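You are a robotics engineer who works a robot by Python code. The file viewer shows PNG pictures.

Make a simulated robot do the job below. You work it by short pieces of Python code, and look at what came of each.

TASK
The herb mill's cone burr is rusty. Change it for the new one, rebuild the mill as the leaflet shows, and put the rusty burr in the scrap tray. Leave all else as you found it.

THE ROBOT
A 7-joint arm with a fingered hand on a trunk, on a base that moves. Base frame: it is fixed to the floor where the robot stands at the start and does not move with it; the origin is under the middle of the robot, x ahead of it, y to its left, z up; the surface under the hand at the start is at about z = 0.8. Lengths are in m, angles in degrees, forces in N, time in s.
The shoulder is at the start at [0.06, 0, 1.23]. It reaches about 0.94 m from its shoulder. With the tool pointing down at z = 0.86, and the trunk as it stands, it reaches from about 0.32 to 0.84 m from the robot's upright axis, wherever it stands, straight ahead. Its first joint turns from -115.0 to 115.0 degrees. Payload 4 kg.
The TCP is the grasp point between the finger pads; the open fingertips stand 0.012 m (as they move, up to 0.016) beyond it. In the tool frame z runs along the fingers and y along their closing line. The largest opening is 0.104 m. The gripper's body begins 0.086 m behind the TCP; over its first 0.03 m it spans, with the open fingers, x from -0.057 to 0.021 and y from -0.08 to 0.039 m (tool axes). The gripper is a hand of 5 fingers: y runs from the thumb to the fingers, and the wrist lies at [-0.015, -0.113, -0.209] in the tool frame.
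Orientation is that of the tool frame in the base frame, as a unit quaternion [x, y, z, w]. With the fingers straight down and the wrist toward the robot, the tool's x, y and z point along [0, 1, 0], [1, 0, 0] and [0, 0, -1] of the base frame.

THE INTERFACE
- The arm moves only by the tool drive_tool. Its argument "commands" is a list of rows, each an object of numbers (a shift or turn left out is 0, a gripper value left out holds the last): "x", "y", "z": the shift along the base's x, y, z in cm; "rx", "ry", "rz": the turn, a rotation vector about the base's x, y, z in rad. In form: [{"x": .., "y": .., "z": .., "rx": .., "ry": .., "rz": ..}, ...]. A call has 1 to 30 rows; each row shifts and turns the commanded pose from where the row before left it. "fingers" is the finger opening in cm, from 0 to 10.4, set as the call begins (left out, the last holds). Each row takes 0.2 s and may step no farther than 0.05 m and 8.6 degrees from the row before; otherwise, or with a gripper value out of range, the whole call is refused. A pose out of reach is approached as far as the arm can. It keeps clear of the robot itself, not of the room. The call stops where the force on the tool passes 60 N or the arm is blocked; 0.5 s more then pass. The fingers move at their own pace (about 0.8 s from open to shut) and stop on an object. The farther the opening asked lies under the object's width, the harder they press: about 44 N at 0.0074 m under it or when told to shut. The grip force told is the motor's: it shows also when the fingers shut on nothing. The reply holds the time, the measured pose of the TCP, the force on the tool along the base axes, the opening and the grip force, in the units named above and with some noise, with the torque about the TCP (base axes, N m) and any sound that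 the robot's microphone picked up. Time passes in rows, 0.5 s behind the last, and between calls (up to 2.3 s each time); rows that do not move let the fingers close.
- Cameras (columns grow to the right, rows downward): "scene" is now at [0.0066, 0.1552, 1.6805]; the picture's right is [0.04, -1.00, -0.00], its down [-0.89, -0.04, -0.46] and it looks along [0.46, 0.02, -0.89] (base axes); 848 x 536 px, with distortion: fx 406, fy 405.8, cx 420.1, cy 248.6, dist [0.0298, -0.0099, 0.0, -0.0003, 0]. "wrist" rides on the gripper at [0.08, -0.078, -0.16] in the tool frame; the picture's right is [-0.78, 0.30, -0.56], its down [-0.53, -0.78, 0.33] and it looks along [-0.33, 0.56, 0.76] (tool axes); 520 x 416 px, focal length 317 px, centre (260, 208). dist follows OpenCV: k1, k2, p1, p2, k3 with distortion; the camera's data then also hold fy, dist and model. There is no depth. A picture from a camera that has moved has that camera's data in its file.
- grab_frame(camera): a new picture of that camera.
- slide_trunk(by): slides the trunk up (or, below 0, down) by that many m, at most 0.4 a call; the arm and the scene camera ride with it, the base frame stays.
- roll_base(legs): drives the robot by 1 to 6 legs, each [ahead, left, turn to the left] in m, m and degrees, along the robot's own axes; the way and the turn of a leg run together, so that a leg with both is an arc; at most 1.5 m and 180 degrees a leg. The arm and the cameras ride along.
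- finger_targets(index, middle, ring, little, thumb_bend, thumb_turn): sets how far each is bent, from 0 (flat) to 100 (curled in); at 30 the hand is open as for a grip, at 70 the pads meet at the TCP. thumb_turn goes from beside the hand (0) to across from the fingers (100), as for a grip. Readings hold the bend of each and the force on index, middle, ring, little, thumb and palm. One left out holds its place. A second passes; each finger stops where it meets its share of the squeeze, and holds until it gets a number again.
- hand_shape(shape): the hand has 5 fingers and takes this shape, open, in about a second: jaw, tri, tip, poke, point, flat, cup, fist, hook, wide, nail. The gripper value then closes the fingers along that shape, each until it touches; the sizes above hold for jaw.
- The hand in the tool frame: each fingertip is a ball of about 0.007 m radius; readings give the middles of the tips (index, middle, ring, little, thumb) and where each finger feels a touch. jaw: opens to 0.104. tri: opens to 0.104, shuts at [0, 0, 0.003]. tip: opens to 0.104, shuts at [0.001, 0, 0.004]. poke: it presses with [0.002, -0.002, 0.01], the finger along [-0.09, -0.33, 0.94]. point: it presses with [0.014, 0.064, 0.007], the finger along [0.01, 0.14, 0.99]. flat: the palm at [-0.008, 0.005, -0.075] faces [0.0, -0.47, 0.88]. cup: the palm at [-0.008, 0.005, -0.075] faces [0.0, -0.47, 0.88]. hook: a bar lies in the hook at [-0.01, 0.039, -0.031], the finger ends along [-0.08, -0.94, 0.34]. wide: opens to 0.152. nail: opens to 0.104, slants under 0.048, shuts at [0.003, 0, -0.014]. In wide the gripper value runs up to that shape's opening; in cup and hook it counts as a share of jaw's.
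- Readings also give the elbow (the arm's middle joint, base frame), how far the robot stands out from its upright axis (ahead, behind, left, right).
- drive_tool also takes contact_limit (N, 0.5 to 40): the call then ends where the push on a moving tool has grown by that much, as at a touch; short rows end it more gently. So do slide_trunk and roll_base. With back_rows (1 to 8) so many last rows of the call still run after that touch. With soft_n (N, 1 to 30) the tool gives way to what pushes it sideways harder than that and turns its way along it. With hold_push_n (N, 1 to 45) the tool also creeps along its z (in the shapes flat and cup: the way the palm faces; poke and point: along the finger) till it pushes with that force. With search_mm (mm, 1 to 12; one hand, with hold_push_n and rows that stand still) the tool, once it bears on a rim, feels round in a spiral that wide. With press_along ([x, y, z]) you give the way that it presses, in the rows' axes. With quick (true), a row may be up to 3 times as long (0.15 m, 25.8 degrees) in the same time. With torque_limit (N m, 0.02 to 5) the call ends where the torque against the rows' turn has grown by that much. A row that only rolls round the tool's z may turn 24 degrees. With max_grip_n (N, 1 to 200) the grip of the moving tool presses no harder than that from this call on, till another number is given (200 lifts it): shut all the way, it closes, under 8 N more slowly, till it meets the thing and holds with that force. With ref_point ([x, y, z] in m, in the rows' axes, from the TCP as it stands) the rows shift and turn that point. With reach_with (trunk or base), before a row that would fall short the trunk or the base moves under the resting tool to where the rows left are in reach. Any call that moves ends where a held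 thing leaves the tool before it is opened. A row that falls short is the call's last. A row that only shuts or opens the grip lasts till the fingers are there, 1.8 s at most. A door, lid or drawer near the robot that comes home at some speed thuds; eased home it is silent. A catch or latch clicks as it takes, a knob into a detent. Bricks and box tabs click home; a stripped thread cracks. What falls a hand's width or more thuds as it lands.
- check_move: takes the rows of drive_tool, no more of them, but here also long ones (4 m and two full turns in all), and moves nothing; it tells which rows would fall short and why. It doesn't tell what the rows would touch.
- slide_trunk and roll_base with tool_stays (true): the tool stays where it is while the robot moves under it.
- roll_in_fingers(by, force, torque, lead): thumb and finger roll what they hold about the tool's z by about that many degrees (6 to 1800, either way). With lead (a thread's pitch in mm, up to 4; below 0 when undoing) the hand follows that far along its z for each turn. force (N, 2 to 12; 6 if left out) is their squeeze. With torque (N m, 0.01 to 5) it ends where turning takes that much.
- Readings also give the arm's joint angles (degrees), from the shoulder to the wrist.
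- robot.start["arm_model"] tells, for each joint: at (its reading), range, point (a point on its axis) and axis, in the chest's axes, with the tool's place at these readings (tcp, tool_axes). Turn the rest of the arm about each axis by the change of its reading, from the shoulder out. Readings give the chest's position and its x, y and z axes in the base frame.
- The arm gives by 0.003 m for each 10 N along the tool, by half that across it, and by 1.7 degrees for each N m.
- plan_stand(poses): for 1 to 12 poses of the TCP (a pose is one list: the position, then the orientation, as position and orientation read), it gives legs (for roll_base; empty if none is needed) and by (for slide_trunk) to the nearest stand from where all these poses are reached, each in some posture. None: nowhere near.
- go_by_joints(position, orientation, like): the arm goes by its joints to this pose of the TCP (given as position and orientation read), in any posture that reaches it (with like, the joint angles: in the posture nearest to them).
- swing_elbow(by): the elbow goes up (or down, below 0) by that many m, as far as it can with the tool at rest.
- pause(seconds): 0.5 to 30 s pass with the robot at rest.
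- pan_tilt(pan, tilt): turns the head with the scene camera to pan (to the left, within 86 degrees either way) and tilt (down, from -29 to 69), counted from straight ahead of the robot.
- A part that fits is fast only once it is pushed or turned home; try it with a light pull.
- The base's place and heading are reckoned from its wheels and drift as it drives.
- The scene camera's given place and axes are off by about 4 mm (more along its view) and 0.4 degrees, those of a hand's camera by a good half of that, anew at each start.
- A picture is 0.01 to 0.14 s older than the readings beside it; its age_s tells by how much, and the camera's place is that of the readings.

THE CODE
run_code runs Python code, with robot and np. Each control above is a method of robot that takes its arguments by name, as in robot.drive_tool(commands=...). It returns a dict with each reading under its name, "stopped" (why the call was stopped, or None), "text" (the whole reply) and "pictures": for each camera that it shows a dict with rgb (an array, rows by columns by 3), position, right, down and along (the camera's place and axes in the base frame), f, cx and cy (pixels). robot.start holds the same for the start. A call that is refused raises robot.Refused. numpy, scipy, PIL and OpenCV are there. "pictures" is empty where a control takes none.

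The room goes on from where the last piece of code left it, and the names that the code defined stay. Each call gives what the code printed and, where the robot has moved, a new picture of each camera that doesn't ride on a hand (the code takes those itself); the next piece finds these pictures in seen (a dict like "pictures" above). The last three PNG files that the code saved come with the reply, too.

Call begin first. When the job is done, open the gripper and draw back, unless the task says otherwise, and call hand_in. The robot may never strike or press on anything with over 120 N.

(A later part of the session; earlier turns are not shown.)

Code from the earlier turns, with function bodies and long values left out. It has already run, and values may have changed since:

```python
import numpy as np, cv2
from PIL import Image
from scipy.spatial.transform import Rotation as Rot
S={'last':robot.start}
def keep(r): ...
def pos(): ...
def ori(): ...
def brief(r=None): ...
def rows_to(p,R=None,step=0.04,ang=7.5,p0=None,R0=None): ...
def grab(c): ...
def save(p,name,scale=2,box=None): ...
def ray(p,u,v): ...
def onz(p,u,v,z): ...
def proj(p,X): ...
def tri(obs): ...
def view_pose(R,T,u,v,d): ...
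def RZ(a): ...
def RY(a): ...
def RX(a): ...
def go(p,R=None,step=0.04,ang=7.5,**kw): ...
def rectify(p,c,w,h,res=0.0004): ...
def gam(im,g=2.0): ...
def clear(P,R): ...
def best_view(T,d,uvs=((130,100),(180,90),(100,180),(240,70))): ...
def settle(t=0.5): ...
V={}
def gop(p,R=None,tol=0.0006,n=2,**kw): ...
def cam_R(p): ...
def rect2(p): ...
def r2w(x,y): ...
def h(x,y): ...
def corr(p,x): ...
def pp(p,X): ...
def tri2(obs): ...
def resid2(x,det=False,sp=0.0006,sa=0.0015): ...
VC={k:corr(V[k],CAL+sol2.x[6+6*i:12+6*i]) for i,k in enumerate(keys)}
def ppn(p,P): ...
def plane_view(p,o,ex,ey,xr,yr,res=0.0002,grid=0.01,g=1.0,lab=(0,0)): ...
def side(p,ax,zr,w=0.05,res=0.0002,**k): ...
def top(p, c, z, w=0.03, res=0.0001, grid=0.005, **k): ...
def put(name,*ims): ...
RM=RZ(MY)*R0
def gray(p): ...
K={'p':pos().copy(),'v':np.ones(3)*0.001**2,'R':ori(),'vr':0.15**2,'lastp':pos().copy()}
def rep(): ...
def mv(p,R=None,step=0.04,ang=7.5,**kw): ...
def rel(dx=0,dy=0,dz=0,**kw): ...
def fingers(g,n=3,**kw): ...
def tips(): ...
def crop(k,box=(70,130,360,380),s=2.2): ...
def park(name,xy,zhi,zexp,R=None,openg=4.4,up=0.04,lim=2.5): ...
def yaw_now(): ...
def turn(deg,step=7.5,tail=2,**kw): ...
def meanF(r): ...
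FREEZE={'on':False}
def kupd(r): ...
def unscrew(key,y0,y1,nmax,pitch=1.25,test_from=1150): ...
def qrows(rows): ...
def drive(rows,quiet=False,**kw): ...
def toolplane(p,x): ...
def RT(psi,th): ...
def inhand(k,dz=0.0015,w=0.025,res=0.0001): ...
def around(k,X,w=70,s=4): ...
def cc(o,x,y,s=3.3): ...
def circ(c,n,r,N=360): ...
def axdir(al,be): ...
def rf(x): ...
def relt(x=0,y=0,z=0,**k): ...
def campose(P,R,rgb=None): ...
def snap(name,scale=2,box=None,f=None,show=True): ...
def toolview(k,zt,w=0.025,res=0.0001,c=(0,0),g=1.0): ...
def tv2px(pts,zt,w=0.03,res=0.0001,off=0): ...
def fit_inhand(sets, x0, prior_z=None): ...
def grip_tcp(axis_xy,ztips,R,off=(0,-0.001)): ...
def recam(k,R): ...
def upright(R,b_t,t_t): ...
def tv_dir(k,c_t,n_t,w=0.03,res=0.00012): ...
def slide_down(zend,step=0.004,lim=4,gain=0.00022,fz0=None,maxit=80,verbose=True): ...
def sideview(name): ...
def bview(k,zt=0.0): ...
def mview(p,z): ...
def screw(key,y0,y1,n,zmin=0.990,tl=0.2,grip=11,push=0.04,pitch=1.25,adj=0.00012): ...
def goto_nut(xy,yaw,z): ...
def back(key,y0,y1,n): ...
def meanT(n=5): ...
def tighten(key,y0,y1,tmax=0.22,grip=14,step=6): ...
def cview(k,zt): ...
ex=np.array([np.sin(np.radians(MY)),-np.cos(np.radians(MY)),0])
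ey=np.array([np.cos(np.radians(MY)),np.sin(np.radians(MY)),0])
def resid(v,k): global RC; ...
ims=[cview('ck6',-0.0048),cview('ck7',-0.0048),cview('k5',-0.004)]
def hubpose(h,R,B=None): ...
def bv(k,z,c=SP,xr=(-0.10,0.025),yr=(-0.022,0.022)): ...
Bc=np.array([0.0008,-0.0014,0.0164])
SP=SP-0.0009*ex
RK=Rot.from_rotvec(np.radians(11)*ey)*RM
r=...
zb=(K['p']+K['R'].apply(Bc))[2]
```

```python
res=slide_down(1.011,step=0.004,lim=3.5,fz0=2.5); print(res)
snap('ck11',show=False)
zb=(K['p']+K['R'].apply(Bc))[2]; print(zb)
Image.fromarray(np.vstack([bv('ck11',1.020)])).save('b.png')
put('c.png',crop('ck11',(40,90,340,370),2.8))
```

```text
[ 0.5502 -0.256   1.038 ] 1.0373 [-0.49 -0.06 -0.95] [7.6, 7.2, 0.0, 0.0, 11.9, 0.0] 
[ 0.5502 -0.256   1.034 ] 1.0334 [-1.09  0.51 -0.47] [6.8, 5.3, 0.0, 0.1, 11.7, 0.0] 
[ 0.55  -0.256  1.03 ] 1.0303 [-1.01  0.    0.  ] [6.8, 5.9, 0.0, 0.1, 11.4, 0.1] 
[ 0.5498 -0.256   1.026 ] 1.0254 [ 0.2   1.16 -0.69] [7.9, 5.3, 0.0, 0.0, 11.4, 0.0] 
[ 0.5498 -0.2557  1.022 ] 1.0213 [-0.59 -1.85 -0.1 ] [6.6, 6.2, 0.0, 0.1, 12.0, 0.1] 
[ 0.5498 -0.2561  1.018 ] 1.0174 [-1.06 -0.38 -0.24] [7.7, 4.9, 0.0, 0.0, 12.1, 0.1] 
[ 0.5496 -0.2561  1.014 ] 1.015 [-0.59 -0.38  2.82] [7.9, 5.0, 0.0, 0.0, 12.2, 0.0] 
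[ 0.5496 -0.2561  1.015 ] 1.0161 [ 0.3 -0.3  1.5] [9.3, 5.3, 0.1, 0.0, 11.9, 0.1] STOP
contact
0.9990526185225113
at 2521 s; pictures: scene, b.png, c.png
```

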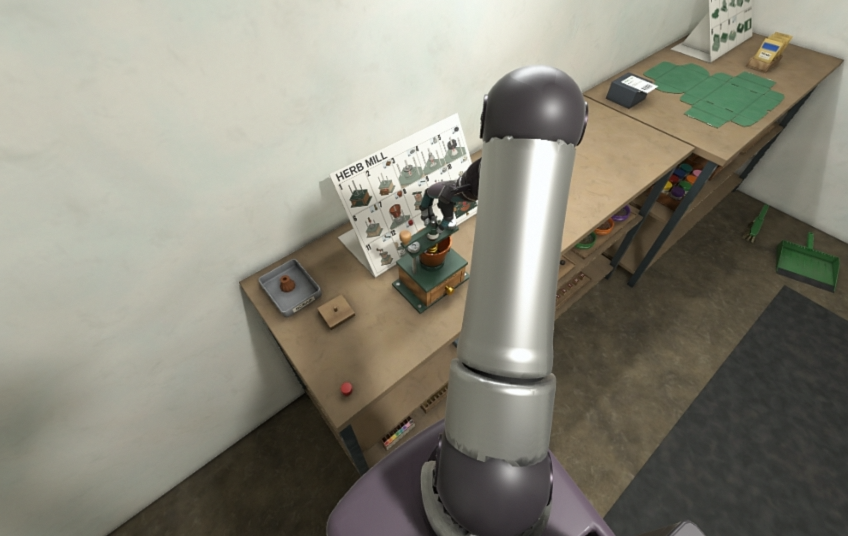

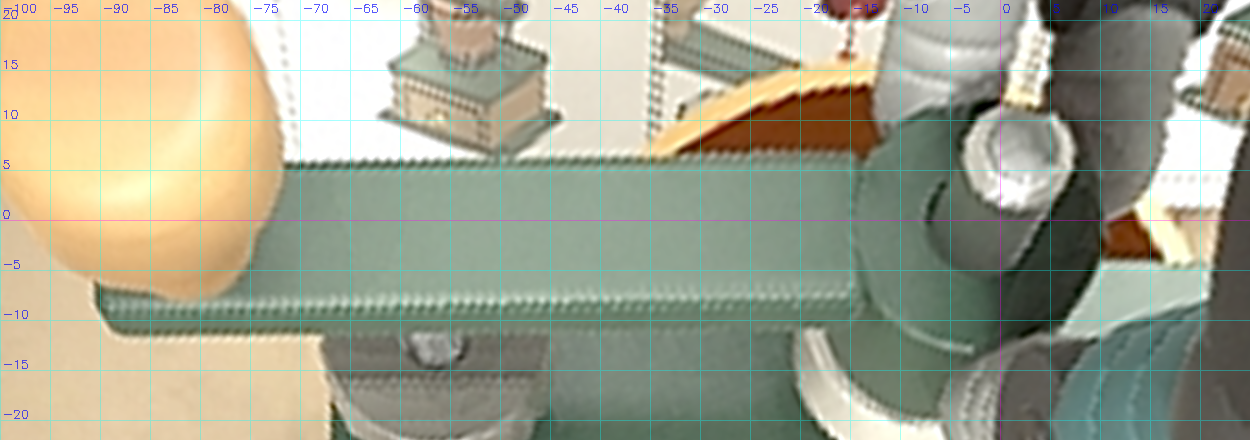

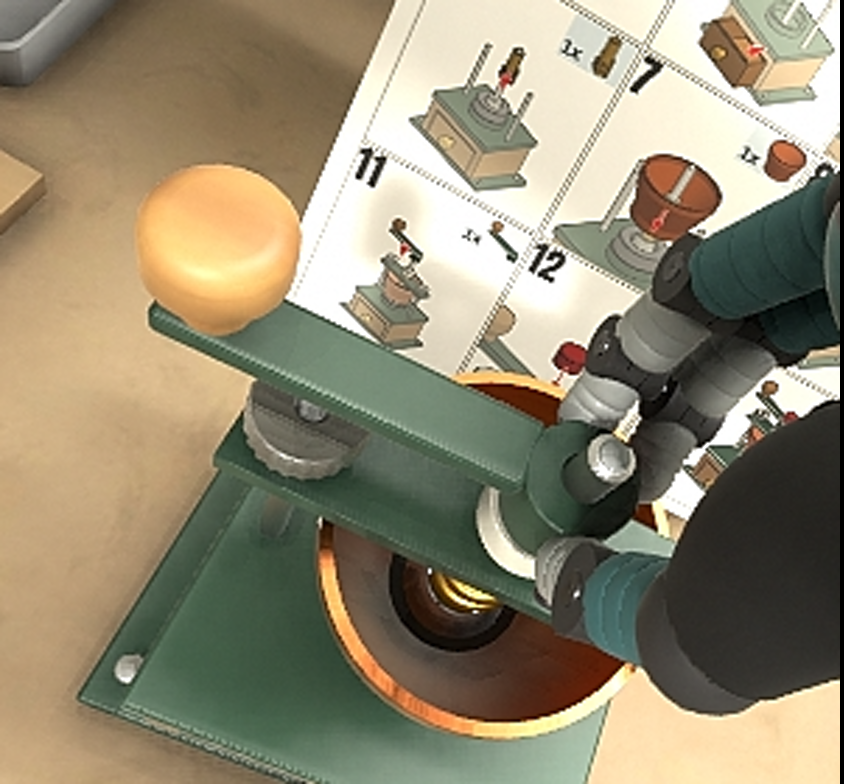

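```python
fingers(4.4,n=4)
FREEZE['on']=False
mv([K['p'][0],K['p'][1],1.05],None,step=0.006,contact_limit=4)
mv([K['p'][0],K['p'][1],1.08],RM,ang=4,quiet=True)
mv(V['k0']['est'],RM,step=0.02)
snap('ck12',show=False)
put('a.png',crop('k0',(20,130,320,380),3),crop('ck12',(20,130,320,380),3))
for k in ('c1','c2','c3','c4','c5','c6'): print(k,V[k]['est'])
put('c.png',*[crop(k,(140,170,340,370),1.6) for k in ('c1','c2','c3','c4','c5','c6')])
```

```text
est [ 0.5496 -0.2561  1.015 ] read [0.5506, -0.2572, 1.0157] F [0.17, -0.17, 0.67] T [0.0, 0.0, -0.04] gap 0.045 gf 0.0 ff [0.0, 0.0, 0.0, 0.1, 0.1, 0.0] 
est [ 0.5489 -0.2569  1.049 ] read [0.5477, -0.2584, 1.0483] F [0.9, -0.8, 1.2] T [-0.01, -0.02, 0.0] gap 0.045 gf 0.1 ff [0.0, 0.1, 0.1, 0.1, 0.1, 0.0] 
est [ 0.5383 -0.283   1.0798] read [0.5391, -0.2836, 1.08] F [0.1, 0.6, -0.1] T [0.01, 0.01, 0.01] gap 0.045 gf 0.1 ff [0.1, 0.0, 0.0, 0.0, 0.1, 0.0] 
c1 [ 0.5482 -0.2528  1.0361]
c2 [ 0.5483 -0.253   1.0373]
c3 [ 0.5484 -0.2534  1.0409]
c4 [ 0.5485 -0.2533  1.071 ]
c5 [0.3951 0.065  0.8155]
c6 [0.3956 0.0648 0.8554]
at 2527 s; pictures: scene, a.png, c.png
```

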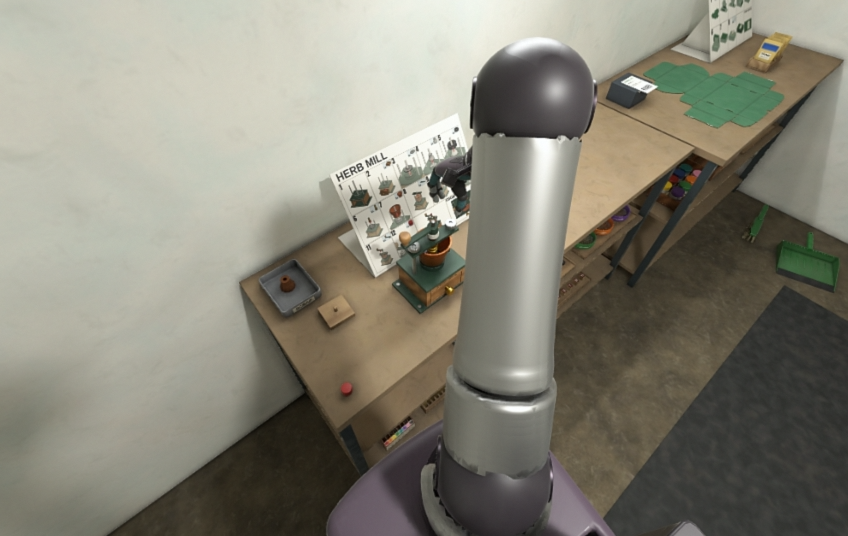

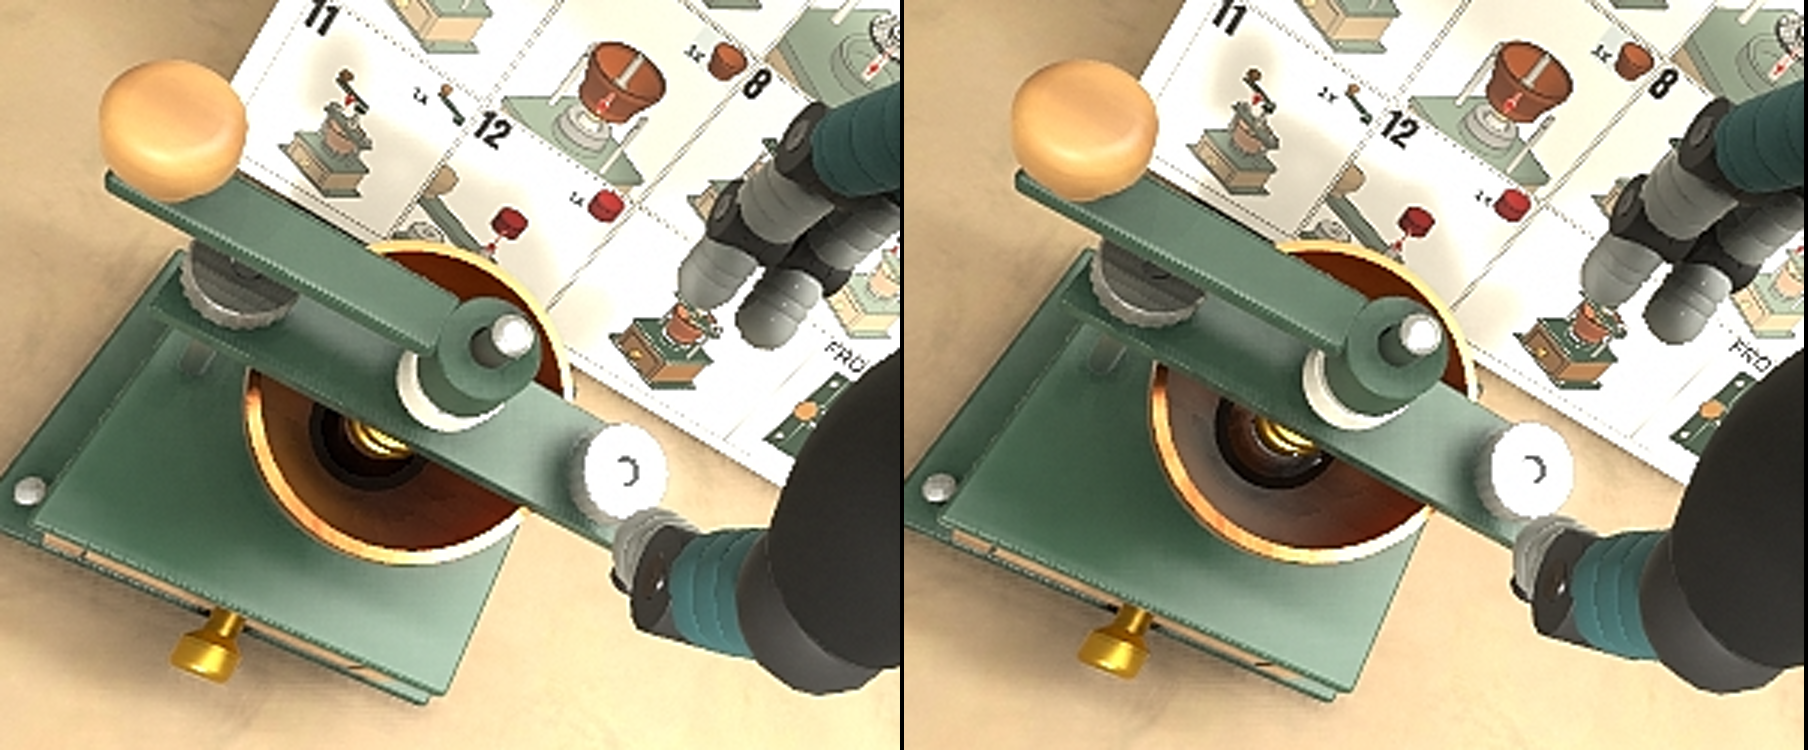

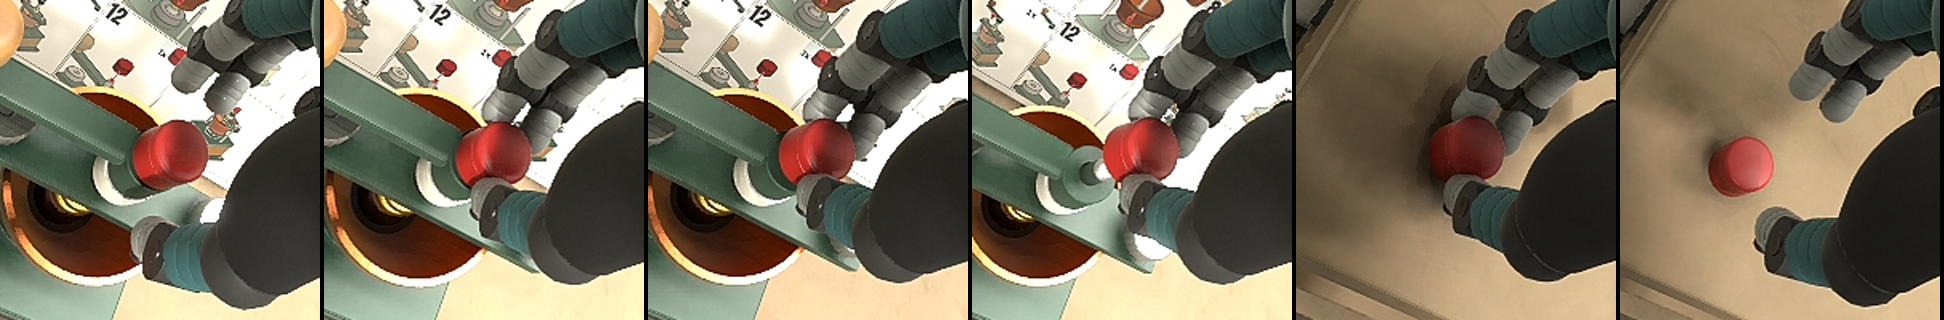

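```python
mv([K['p'][0],K['p'][1],1.10],RM,quiet=True)
mv([0.42,-0.25,1.10],RM,quiet=True)
mv([0.397,0.067,1.10],RM,quiet=True)
mv([0.397,0.067,0.85],RM,quiet=True)
mv([0.397,0.067,0.832],RM,step=0.005)
snap('cp0',show=False)
put('b.png',toolview('cp0',K['p'][2]-0.817),toolview('cp0',K['p'][2]-0.800),toolview('c1',-0.002))
```

```text
est [0.3968 0.0672 0.8319] read [0.3959, 0.0679, 0.8314] F [0.9, -0.4, 0.3] T [-0.02, 0.0, 0.0] gap 0.0447 gf 0.0 ff [0.0, 0.1, 0.1, 0.0, 0.0, 0.0]
at 2538 s; pictures: scene, b.png
```

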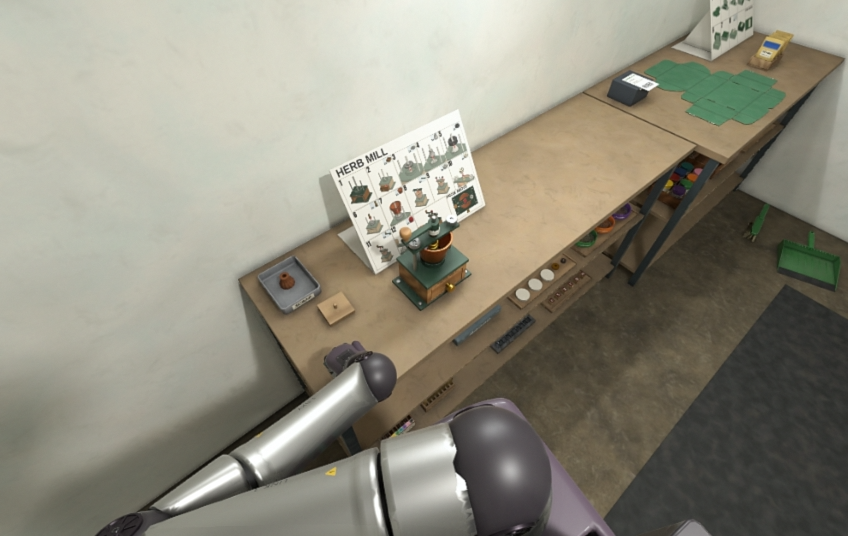

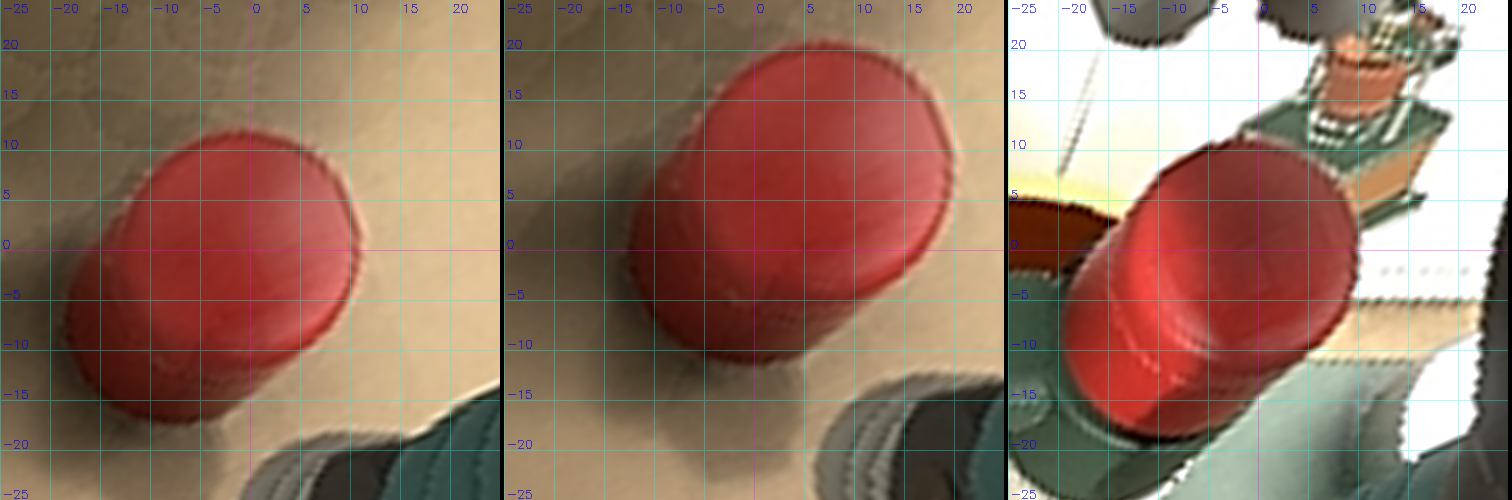

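```python
print(S['last']['text'])
```

```text
clock: 2537.6
position: [0.3959, 0.068, 0.8313]
orientation: [0.657, 0.754, 0.0, 0.0]
force: [0.4, 0.7, -0.2]
mean force: [0.05, 0.07, 0.32]
torque: [-0.02, -0.02, 0.01]
finger_gap: 0.0447
grasp_force: 0.1
shape: tri
bend: [53.0, 53.0, 95.0, 96.0, 53.0, 100.0]
finger forces: [0.0, 0.0, 0.0, 0.1, 0.0, 0.1]
fingertips: [[0.0094, 0.0289, 0.004], [-0.0094, 0.0293, 0.0029], [-0.0248, -0.0064, -0.0548], [-0.036, -0.0084, -0.0622], [-0.0002, -0.0322, 0.003]]
joint angles: [-71.5, 95.0, -49.8, 130.9, -15.7, -62.0, 84.0]
elbow: [0.167, 0.3309, 1.1922]
trunk travel left (down, up): [-0.802, 0.188]
robot x, y, heading: [0.0027, -0.0011, -0.2]
stands out: [0.463, 0.276, 0.407, 0.276]
chest position: [0.0017, 0.0019, 1.2215]
chest axes: [[1.0, 0.0, -0.0009], [0.0, 1.0, -0.0017], [0.0009, 0.0017, 1.0]]
head pan, tilt: [-31.9, 49.9]
at 2538 s; pictures: none, as the robot has not moved
```

```python
mv([K['p'][0],K['p'][1],0.88],RM,quiet=True)
r=keep(robot.swing_elbow(by=0.28)); print(r['text'])
```

```text
clock: 2540.7
position: [0.3972, 0.0677, 0.881]
orientation: [0.657, 0.754, -0.001, 0.001]
force: [0.3, 0.3, -0.1]
torque: [0.01, -0.01, 0.05]
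finger_gap: 0.0447
grasp_force: 0.0
shape: tri
bend: [53.0, 53.0, 95.0, 96.0, 53.0, 100.0]
finger forces: [0.1, 0.1, 0.0, 0.0, 0.1, 0.0]
fingertips: [[0.0094, 0.0289, 0.004], [-0.0094, 0.0293, 0.0029], [-0.0248, -0.0064, -0.0548], [-0.036, -0.0084, -0.0622], [-0.0002, -0.0322, 0.003]]
joint angles: [-22.5, 54.9, -12.0, 135.3, -4.3, -46.4, 14.9]
elbow: [0.3241, 0.1074, 1.43]
out of reach, approached as far as the arm can: row 1
trunk travel left (down, up): [-0.81, 0.18]
robot x, y, heading: [0.0027, -0.0011, -0.2]
stands out: [0.463, 0.276, 0.276, 0.276]
chest position: [0.0017, 0.0018, 1.2301]
chest axes: [[1.0, 0.0, -0.0013], [0.0, 1.0, -0.0012], [0.0013, 0.0012, 1.0]]
head pan, tilt: [-31.9, 49.9]
at 2541 s; pictures: scene
```

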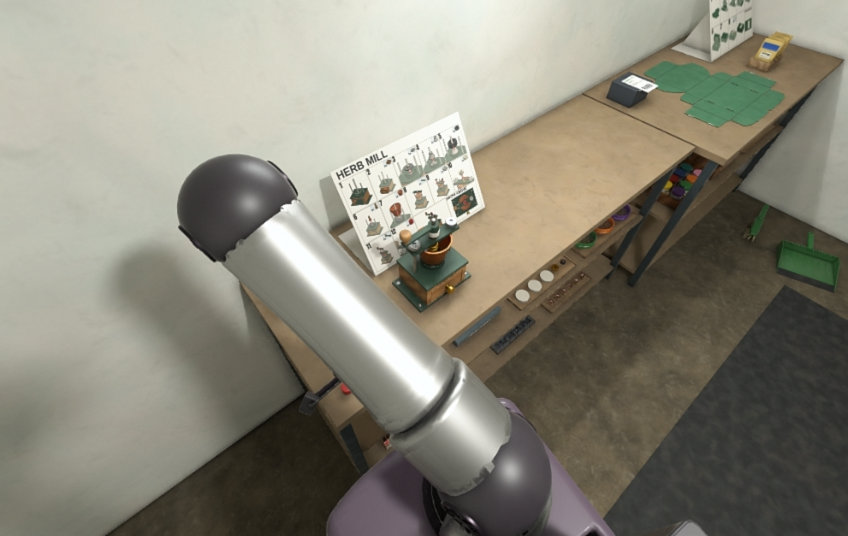

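```python
P=np.array([0.3968,0.0672,0])+RM.apply([0.0007,0.0006,0])
mv([P[0],P[1],0.835],RM,step=0.02,quiet=True)
fingers(3.8,n=2,quiet=True)
mv([P[0],P[1],0.8145],RM,step=0.003,contact_limit=3)
snap('cp1',show=False)
put('b.png',toolview('cp1',K['p'][2]-0.817),toolview('cp1',K['p'][2]-0.800),toolview('c2',-0.001))
```

```text
est [0.3973 0.0681 0.8146] read [0.3977, 0.0688, 0.8149] F [-0.4, -0.8, -0.3] T [-0.01, 0.01, 0.02] gap 0.039 gf 0.2 ff [0.0, 0.0, 0.0, 0.1, 0.1, 0.0]
at 2545 s; pictures: scene, b.png
```

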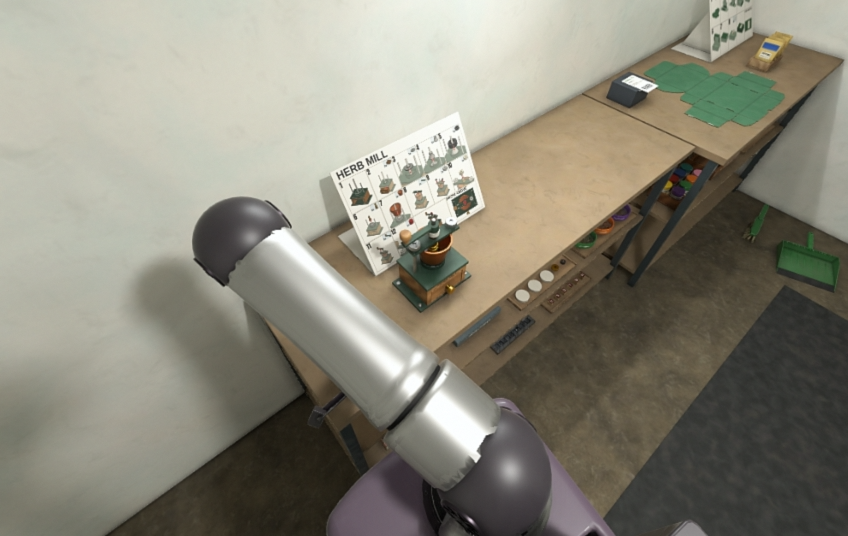

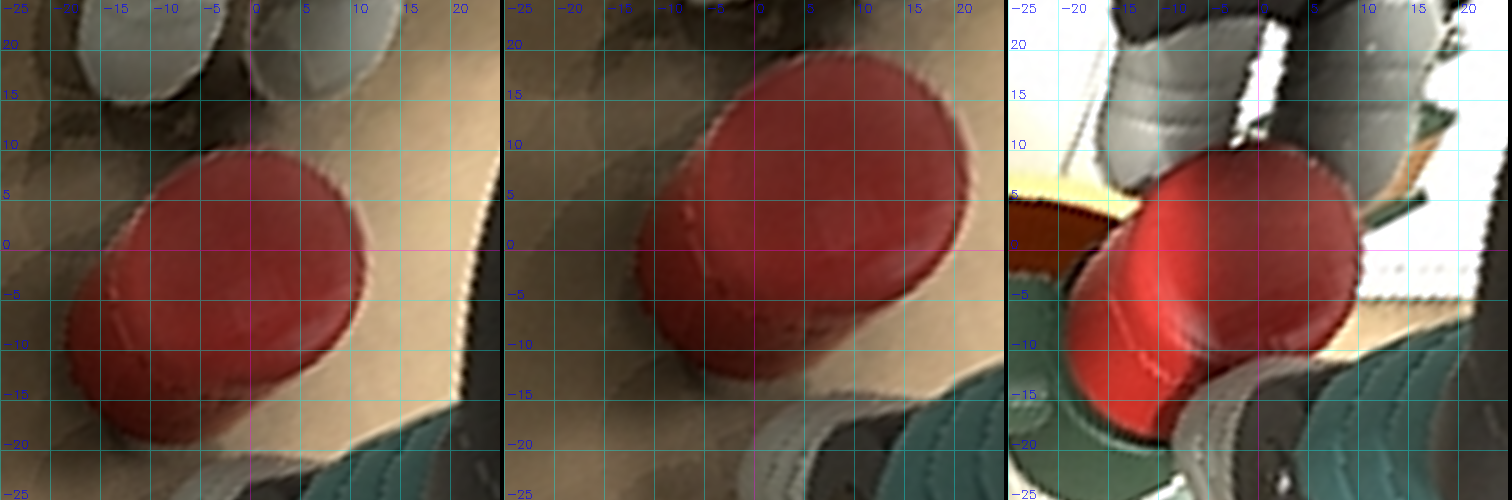

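```python
relt(0,-0.0004,0.0005)
r=fingers(0,n=7,max_grip_n=12); print(r['fingertips'],r['touch'])
snap('cp2',show=False); zc=K['p'][2]-0.800
rel(dz=0.02,step=0.005,quiet=True)
mv([0.45,0.0,0.90],RM,quiet=True)
mv([0.46,-0.05,1.10],RM,quiet=True)
mv([0.49,-0.253,1.10],RM,quiet=True)
mv([0.5484,-0.2533,1.10],RM,quiet=True)
mv([0.5484,-0.2533,1.078],RM,step=0.006)
snap('cp3',show=False)
print(S['last']['joint angles'],zc)
put('b.png',toolview('cp2',zc,g=0.7),toolview('cp3',zc,g=0.7),toolview('cp3',K['p'][2]-1.031))
put('c.png',toolview('cp2',zc-0.017,g=0.7),toolview('cp3',zc-0.017,g=0.7),toolview('c4',1.071-1.031))
```

```text
est [0.3971 0.0679 0.8142] read [0.3979, 0.0674, 0.815] F [0.4, 1.6, 0.4] T [0.03, -0.03, 0.04] gap 0.039 gf 0.2 ff [0.1, 0.0, 0.1, 0.1, 0.0, 0.0] 
est [0.3971 0.0679 0.8142] read [0.3979, 0.0673, 0.8149] F [-0.04, -0.11, -0.08] T [0.03, 0.01, 0.01] gap 0.0161 gf 11.9 ff [6.4, 5.6, 0.0, 0.0, 10.7, 0.0] 
[[0.0085, 0.0149, 0.004], [-0.0072, 0.012, 0.0044], [-0.0251, -0.0056, -0.0637], [-0.036, -0.0055, -0.0691], [0.0014, -0.0162, 0.0036]] [[0.0065, 0.0107, 0.0028], [-0.0065, 0.0074, 0.0034], None, None, [0.002, -0.0115, 0.002]]
est [ 0.5487 -0.2532  1.078 ] read [0.5503, -0.2524, 1.0778] F [0.0, -0.1, 0.3] T [0.0, 0.01, 0.02] gap 0.0153 gf 9.9 ff [6.9, 4.1, 0.0, 0.0, 8.7, 0.0] 
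[28.3, 36.2, -11.7, 94.7, -119.1, -36.7, 89.3] 0.014176315769539927
at 2558 s; pictures: scene, b.png, c.png
```

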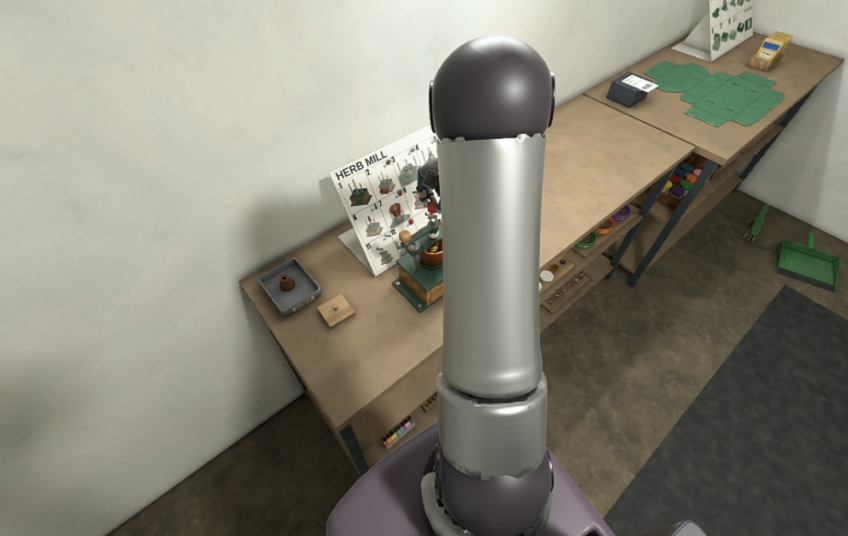

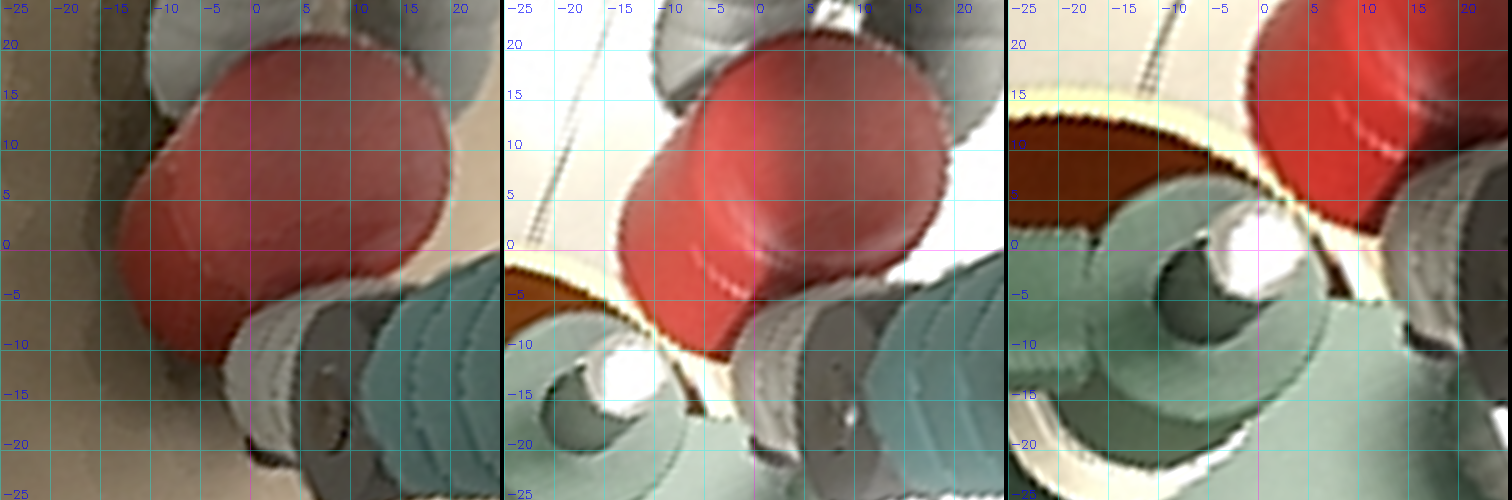

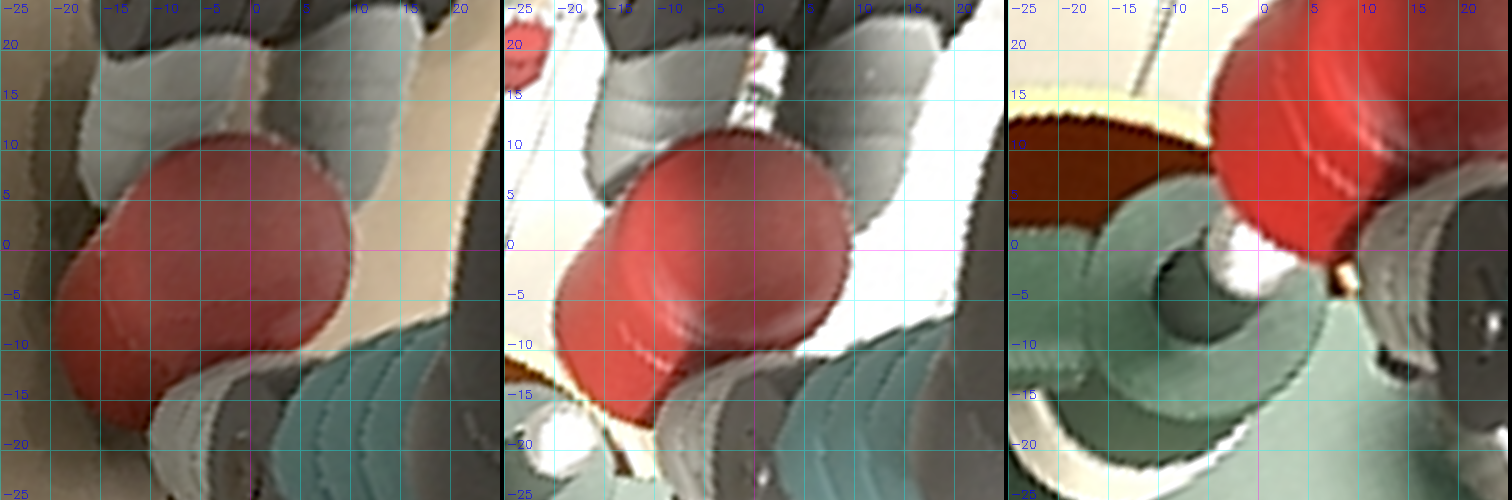

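```python
relt(-0.0017,-0.0006,0)
snap('cp4',show=False); z4=K['p'][2]
mv([K['p'][0],K['p'][1],1.050],None,step=0.004,contact_limit=3)
snap('cp5',show=False); z5=K['p'][2]
FREEZE['on']=True
for i in range(16):
    r=drive([dict(z=-0.1)]+[{}]*3,quiet=True); F=meanF(r)
    print(K['p'],r['position'],F,r['finger forces'])
    if F[2]>1.8: break
snap('cp6',show=False)
put('b.png',toolview('cp4',z4-1.031),toolview('cp5',z5-1.020),toolview('cp6',K['p'][2]-1.020))
```

```text
est [ 0.5484 -0.255   1.0779] read [0.5487, -0.2553, 1.0777] F [0.3, -0.1, 0.4] T [0.01, 0.02, -0.01] gap 0.0143 gf 8.8 ff [5.6, 4.5, 0.0, 0.0, 6.9, 0.0] 
est [ 0.5485 -0.2551  1.0501] read [0.5497, -0.2553, 1.051] F [-0.2, -0.3, -0.2] T [-0.01, 0.0, 0.01] gap 0.0144 gf 8.6 ff [5.8, 4.1, 0.0, 0.0, 7.0, 0.0] 
[ 0.5485 -0.2551  1.0491] [0.5482, -0.2549, 1.0497] [-0.03 -0.14 -0.12] [6.1, 3.8, 0.0, 0.0, 7.1, 0.0]
[ 0.5485 -0.2551  1.0481] [0.5481, -0.2542, 1.0487] [-0.55  0.13 -0.34] [6.5, 3.9, 0.0, 0.0, 7.8, 0.1]
[ 0.5485 -0.2551  1.0471] [0.5478, -0.2556, 1.0482] [-0.24  0.15  0.08] [7.5, 4.0, 0.0, 0.0, 9.2, 0.0]
[ 0.5485 -0.2551  1.0461] [0.5476, -0.255, 1.0464] [-0.19  0.43  0.01] [7.8, 4.3, 0.0, 0.1, 9.3, 0.0]
[ 0.5485 -0.2551  1.0451] [0.5478, -0.2552, 1.0456] [-0.12 -0.08  0.45] [8.1, 3.2, 0.0, 0.0, 9.5, 0.0]
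[ 0.5485 -0.2551  1.0441] [0.5481, -0.256, 1.0453] [ 0.15 -0.22 -0.35] [8.1, 3.3, 0.1, 0.0, 9.6, 0.0]
[ 0.5485 -0.2551  1.0431] [0.5498, -0.2552, 1.0441] [-0.03  0.16  0.08] [8.1, 3.4, 0.0, 0.1, 9.6, 0.0]
[ 0.5485 -0.2551  1.0421] [0.5487, -0.255, 1.0409] [ 0.72  0.1  -0.01] [10.1, 4.1, 0.0, 0.0, 9.6, 0.0]
[ 0.5485 -0.2551  1.0411] [0.5484, -0.255, 1.0406] [2.82 0.08 0.09] [10.3, 4.2, 0.0, 0.1, 9.1, 0.1]
[ 0.5485 -0.2551  1.0401] [0.5477, -0.2559, 1.0416] [2.8  0.75 0.93] [10.5, 4.2, 0.0, 0.0, 9.0, 0.0]
[ 0.5485 -0.2551  1.0391] [0.5472, -0.2551, 1.0405] [3.01 0.45 1.26] [10.5, 4.4, 0.0, 0.1, 8.8, 0.1]
[ 0.5485 -0.2551  1.0381] [0.5475, -0.2559, 1.0393] [3.73 1.16 1.36] [10.6, 4.6, 0.0, 0.1, 8.8, 0.1]
[ 0.5485 -0.2551  1.0371] [0.5475, -0.2548, 1.0386] [3.58 0.89 1.35] [10.5, 4.7, 0.0, 0.0, 8.7, 0.1]
[ 0.5485 -0.2551  1.0361] [0.5474, -0.255, 1.0367] [2.5  1.4  0.68] [10.3, 4.2, 0.0, 0.1, 9.0, 0.0]
[ 0.5485 -0.2551  1.0351] [0.5474, -0.255, 1.0366] [2.24 1.22 0.81] [10.4, 4.1, 0.0, 0.1, 9.0, 0.1]
[ 0.5485 -0.2551  1.0341] [0.5483, -0.2547, 1.0353] [1.67 0.78 0.38] [9.9, 4.1, 0.0, 0.0, 9.6, 0.1]
at 2577 s; pictures: scene, b.png
```

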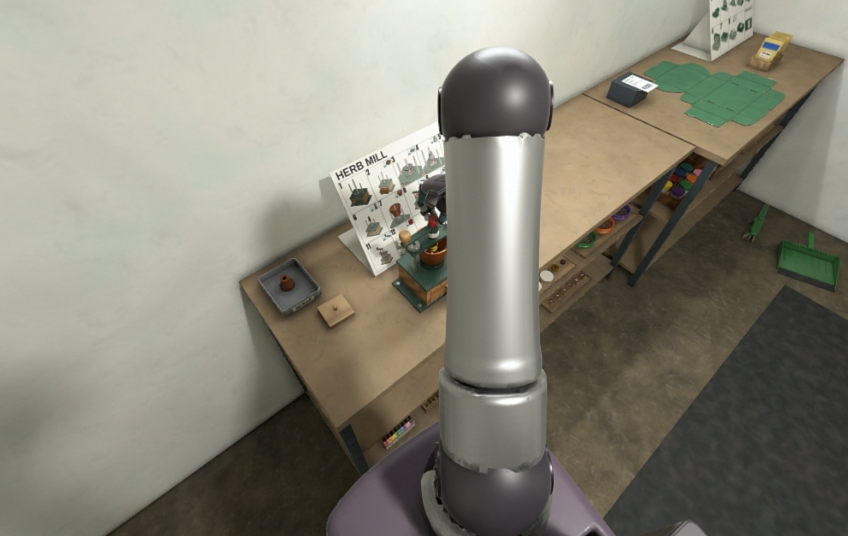

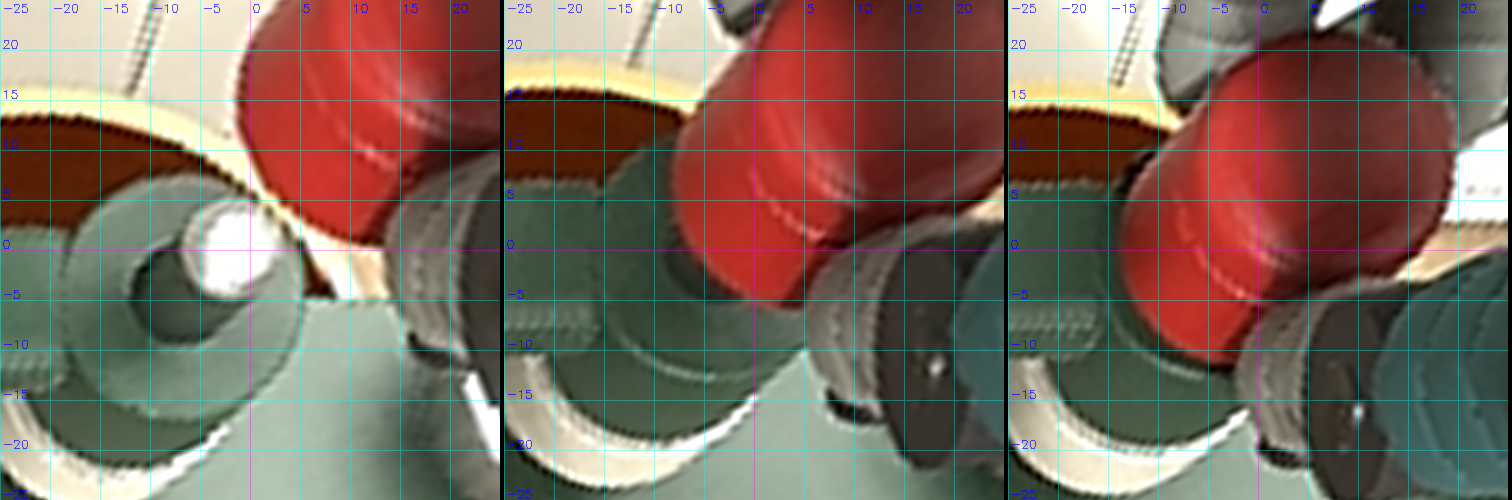

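```python
drive([dict(x=0.05,y=0.02)]+[{}]*2)
for i in range(10):
    r=drive([dict(z=-0.05)]+[{}]*3,quiet=True); F=meanF(r)
    print(K['p'],r['position'],F,r['finger forces'],[l for l in r['text'].split('\n') if 'click' in l.lower() or 'mic' in l.lower()])
    if F[2]>7: break
snap('cp7',show=False)
put('b.png',toolview('cp6',0.0141),toolview('cp7',0.0141),toolview('c2',0.016))
```

```text
est [ 0.549  -0.2549  1.0341] read [0.5484, -0.2547, 1.0353] F [0.78, 0.32, 0.46] T [0.0, 0.02, -0.01] gap 0.0141 gf 12.2 ff [9.1, 3.7, 0.0, 0.0, 9.0, 0.1] 
[ 0.549  -0.2549  1.0336] [0.5484, -0.2547, 1.0353] [ 0.46  0.24 -0.01] [9.3, 4.5, 0.0, 0.0, 9.3, 0.0] []
[ 0.549  -0.2549  1.0331] [0.5492, -0.2553, 1.0344] [-0.25  1.85  0.57] [9.7, 4.5, 0.1, 0.1, 9.1, 0.0] []
[ 0.549  -0.2549  1.0326] [0.549, -0.2552, 1.0341] [ 0.84 -0.24  1.1 ] [9.2, 5.6, 0.0, 0.0, 8.9, 0.0] []
[ 0.549  -0.2549  1.0321] [0.5489, -0.2553, 1.034] [1.12 0.71 1.6 ] [9.7, 5.2, 0.0, 0.0, 8.6, 0.0] []
[ 0.549  -0.2549  1.0316] [0.5491, -0.2552, 1.034] [0.15 0.08 2.05] [9.4, 5.4, 0.0, 0.0, 9.2, 0.0] []
[ 0.549  -0.2549  1.0311] [0.5478, -0.256, 1.0332] [0.84 1.18 3.83] [9.4, 5.1, 0.1, 0.1, 9.2, 0.0] []
[ 0.549  -0.2549  1.0306] [0.5477, -0.2557, 1.0332] [ 0.98 -1.23  3.85] [9.1, 6.2, 0.1, 0.1, 9.4, 0.0] []
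[ 0.549  -0.2549  1.0301] [0.5474, -0.2558, 1.0331] [ 1.21 -0.62  5.68] [9.6, 5.9, 0.1, 0.1, 9.7, 0.1] []
[ 0.549  -0.2549  1.0296] [0.5478, -0.2558, 1.0328] [-0.84 -0.39  7.66] [9.1, 5.3, 0.1, 0.1, 10.6, 0.0] []
at 2587 s; pictures: scene, b.png
```

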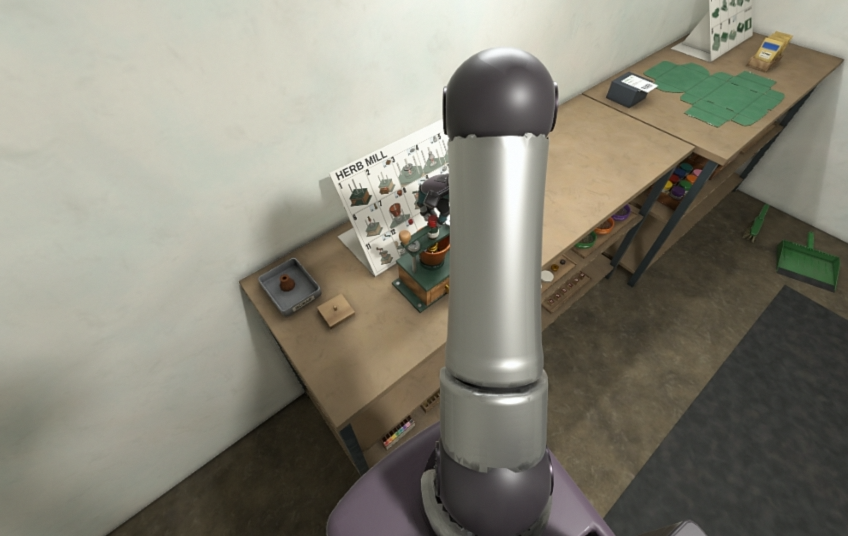

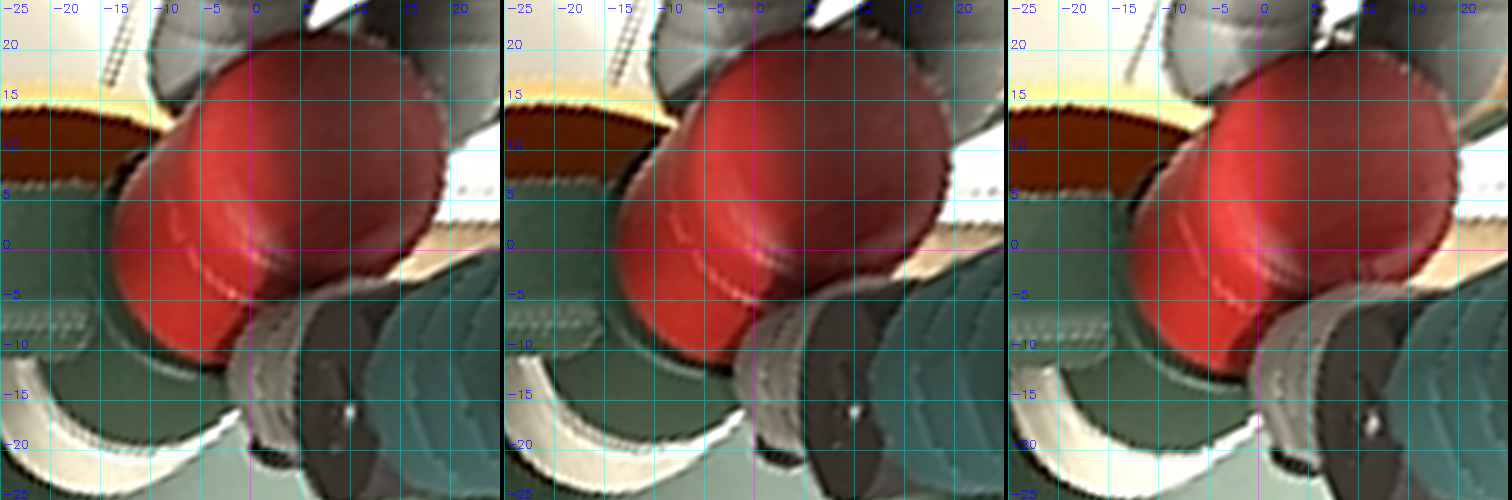

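```python
drive([dict(z=0.1)]*3+[{}]*2)
for i in range(8):
    r=drive([dict(z=0.05)]+[{}]*3,quiet=True); F=meanF(r)
    print(K['p'],r['position'],F,r['finger forces'])
    if F[2]<-2.3: break
snap('cp8',show=False)
put('b.png',toolview('cp7',0.0141),toolview('cp8',0.0141))
```

```text
est [ 0.549  -0.2549  1.0326] read [0.5473, -0.2557, 1.0335] F [1.23, -0.63, 2.51] T [0.02, -0.01, -0.01] gap 0.0138 gf 12.1 ff [9.9, 4.5, 0.0, 0.0, 10.4, 0.0] 
[ 0.549  -0.2549  1.0331] [0.5474, -0.2558, 1.0335] [ 0.33 -0.62  2.5 ] [9.9, 4.5, 0.0, 0.0, 10.3, 0.0]
[ 0.549  -0.2549  1.0336] [0.5496, -0.2559, 1.0335] [ 1.04 -0.06  0.26] [10.1, 4.1, 0.0, 0.0, 9.8, 0.0]
[ 0.549  -0.2549  1.0341] [0.5495, -0.2556, 1.0337] [ 2.05 -0.65 -0.38] [10.0, 4.6, 0.0, 0.1, 9.5, 0.1]
[ 0.549  -0.2549  1.0346] [0.5495, -0.2556, 1.0336] [ 1.98 -1.16 -0.5 ] [10.1, 4.7, 0.0, 0.1, 9.5, 0.0]
[ 0.549  -0.2549  1.0351] [0.5492, -0.2554, 1.0359] [ 1.11 -0.87 -0.36] [9.9, 4.3, 0.0, 0.0, 9.7, 0.1]
[ 0.549  -0.2549  1.0356] [0.5489, -0.2554, 1.036] [ 2.61 -0.58 -0.63] [9.9, 5.0, 0.1, 0.0, 9.2, 0.0]
[ 0.549  -0.2549  1.0361] [0.5473, -0.2563, 1.0361] [ 2.41 -0.34 -1.04] [10.0, 5.7, 0.1, 0.0, 9.3, 0.0]
[ 0.549  -0.2549  1.0366] [0.5473, -0.2563, 1.0362] [ 2.82 -0.75 -0.89] [9.8, 5.5, 0.0, 0.1, 9.1, 0.0]
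at 2596 s; pictures: scene, b.png
```

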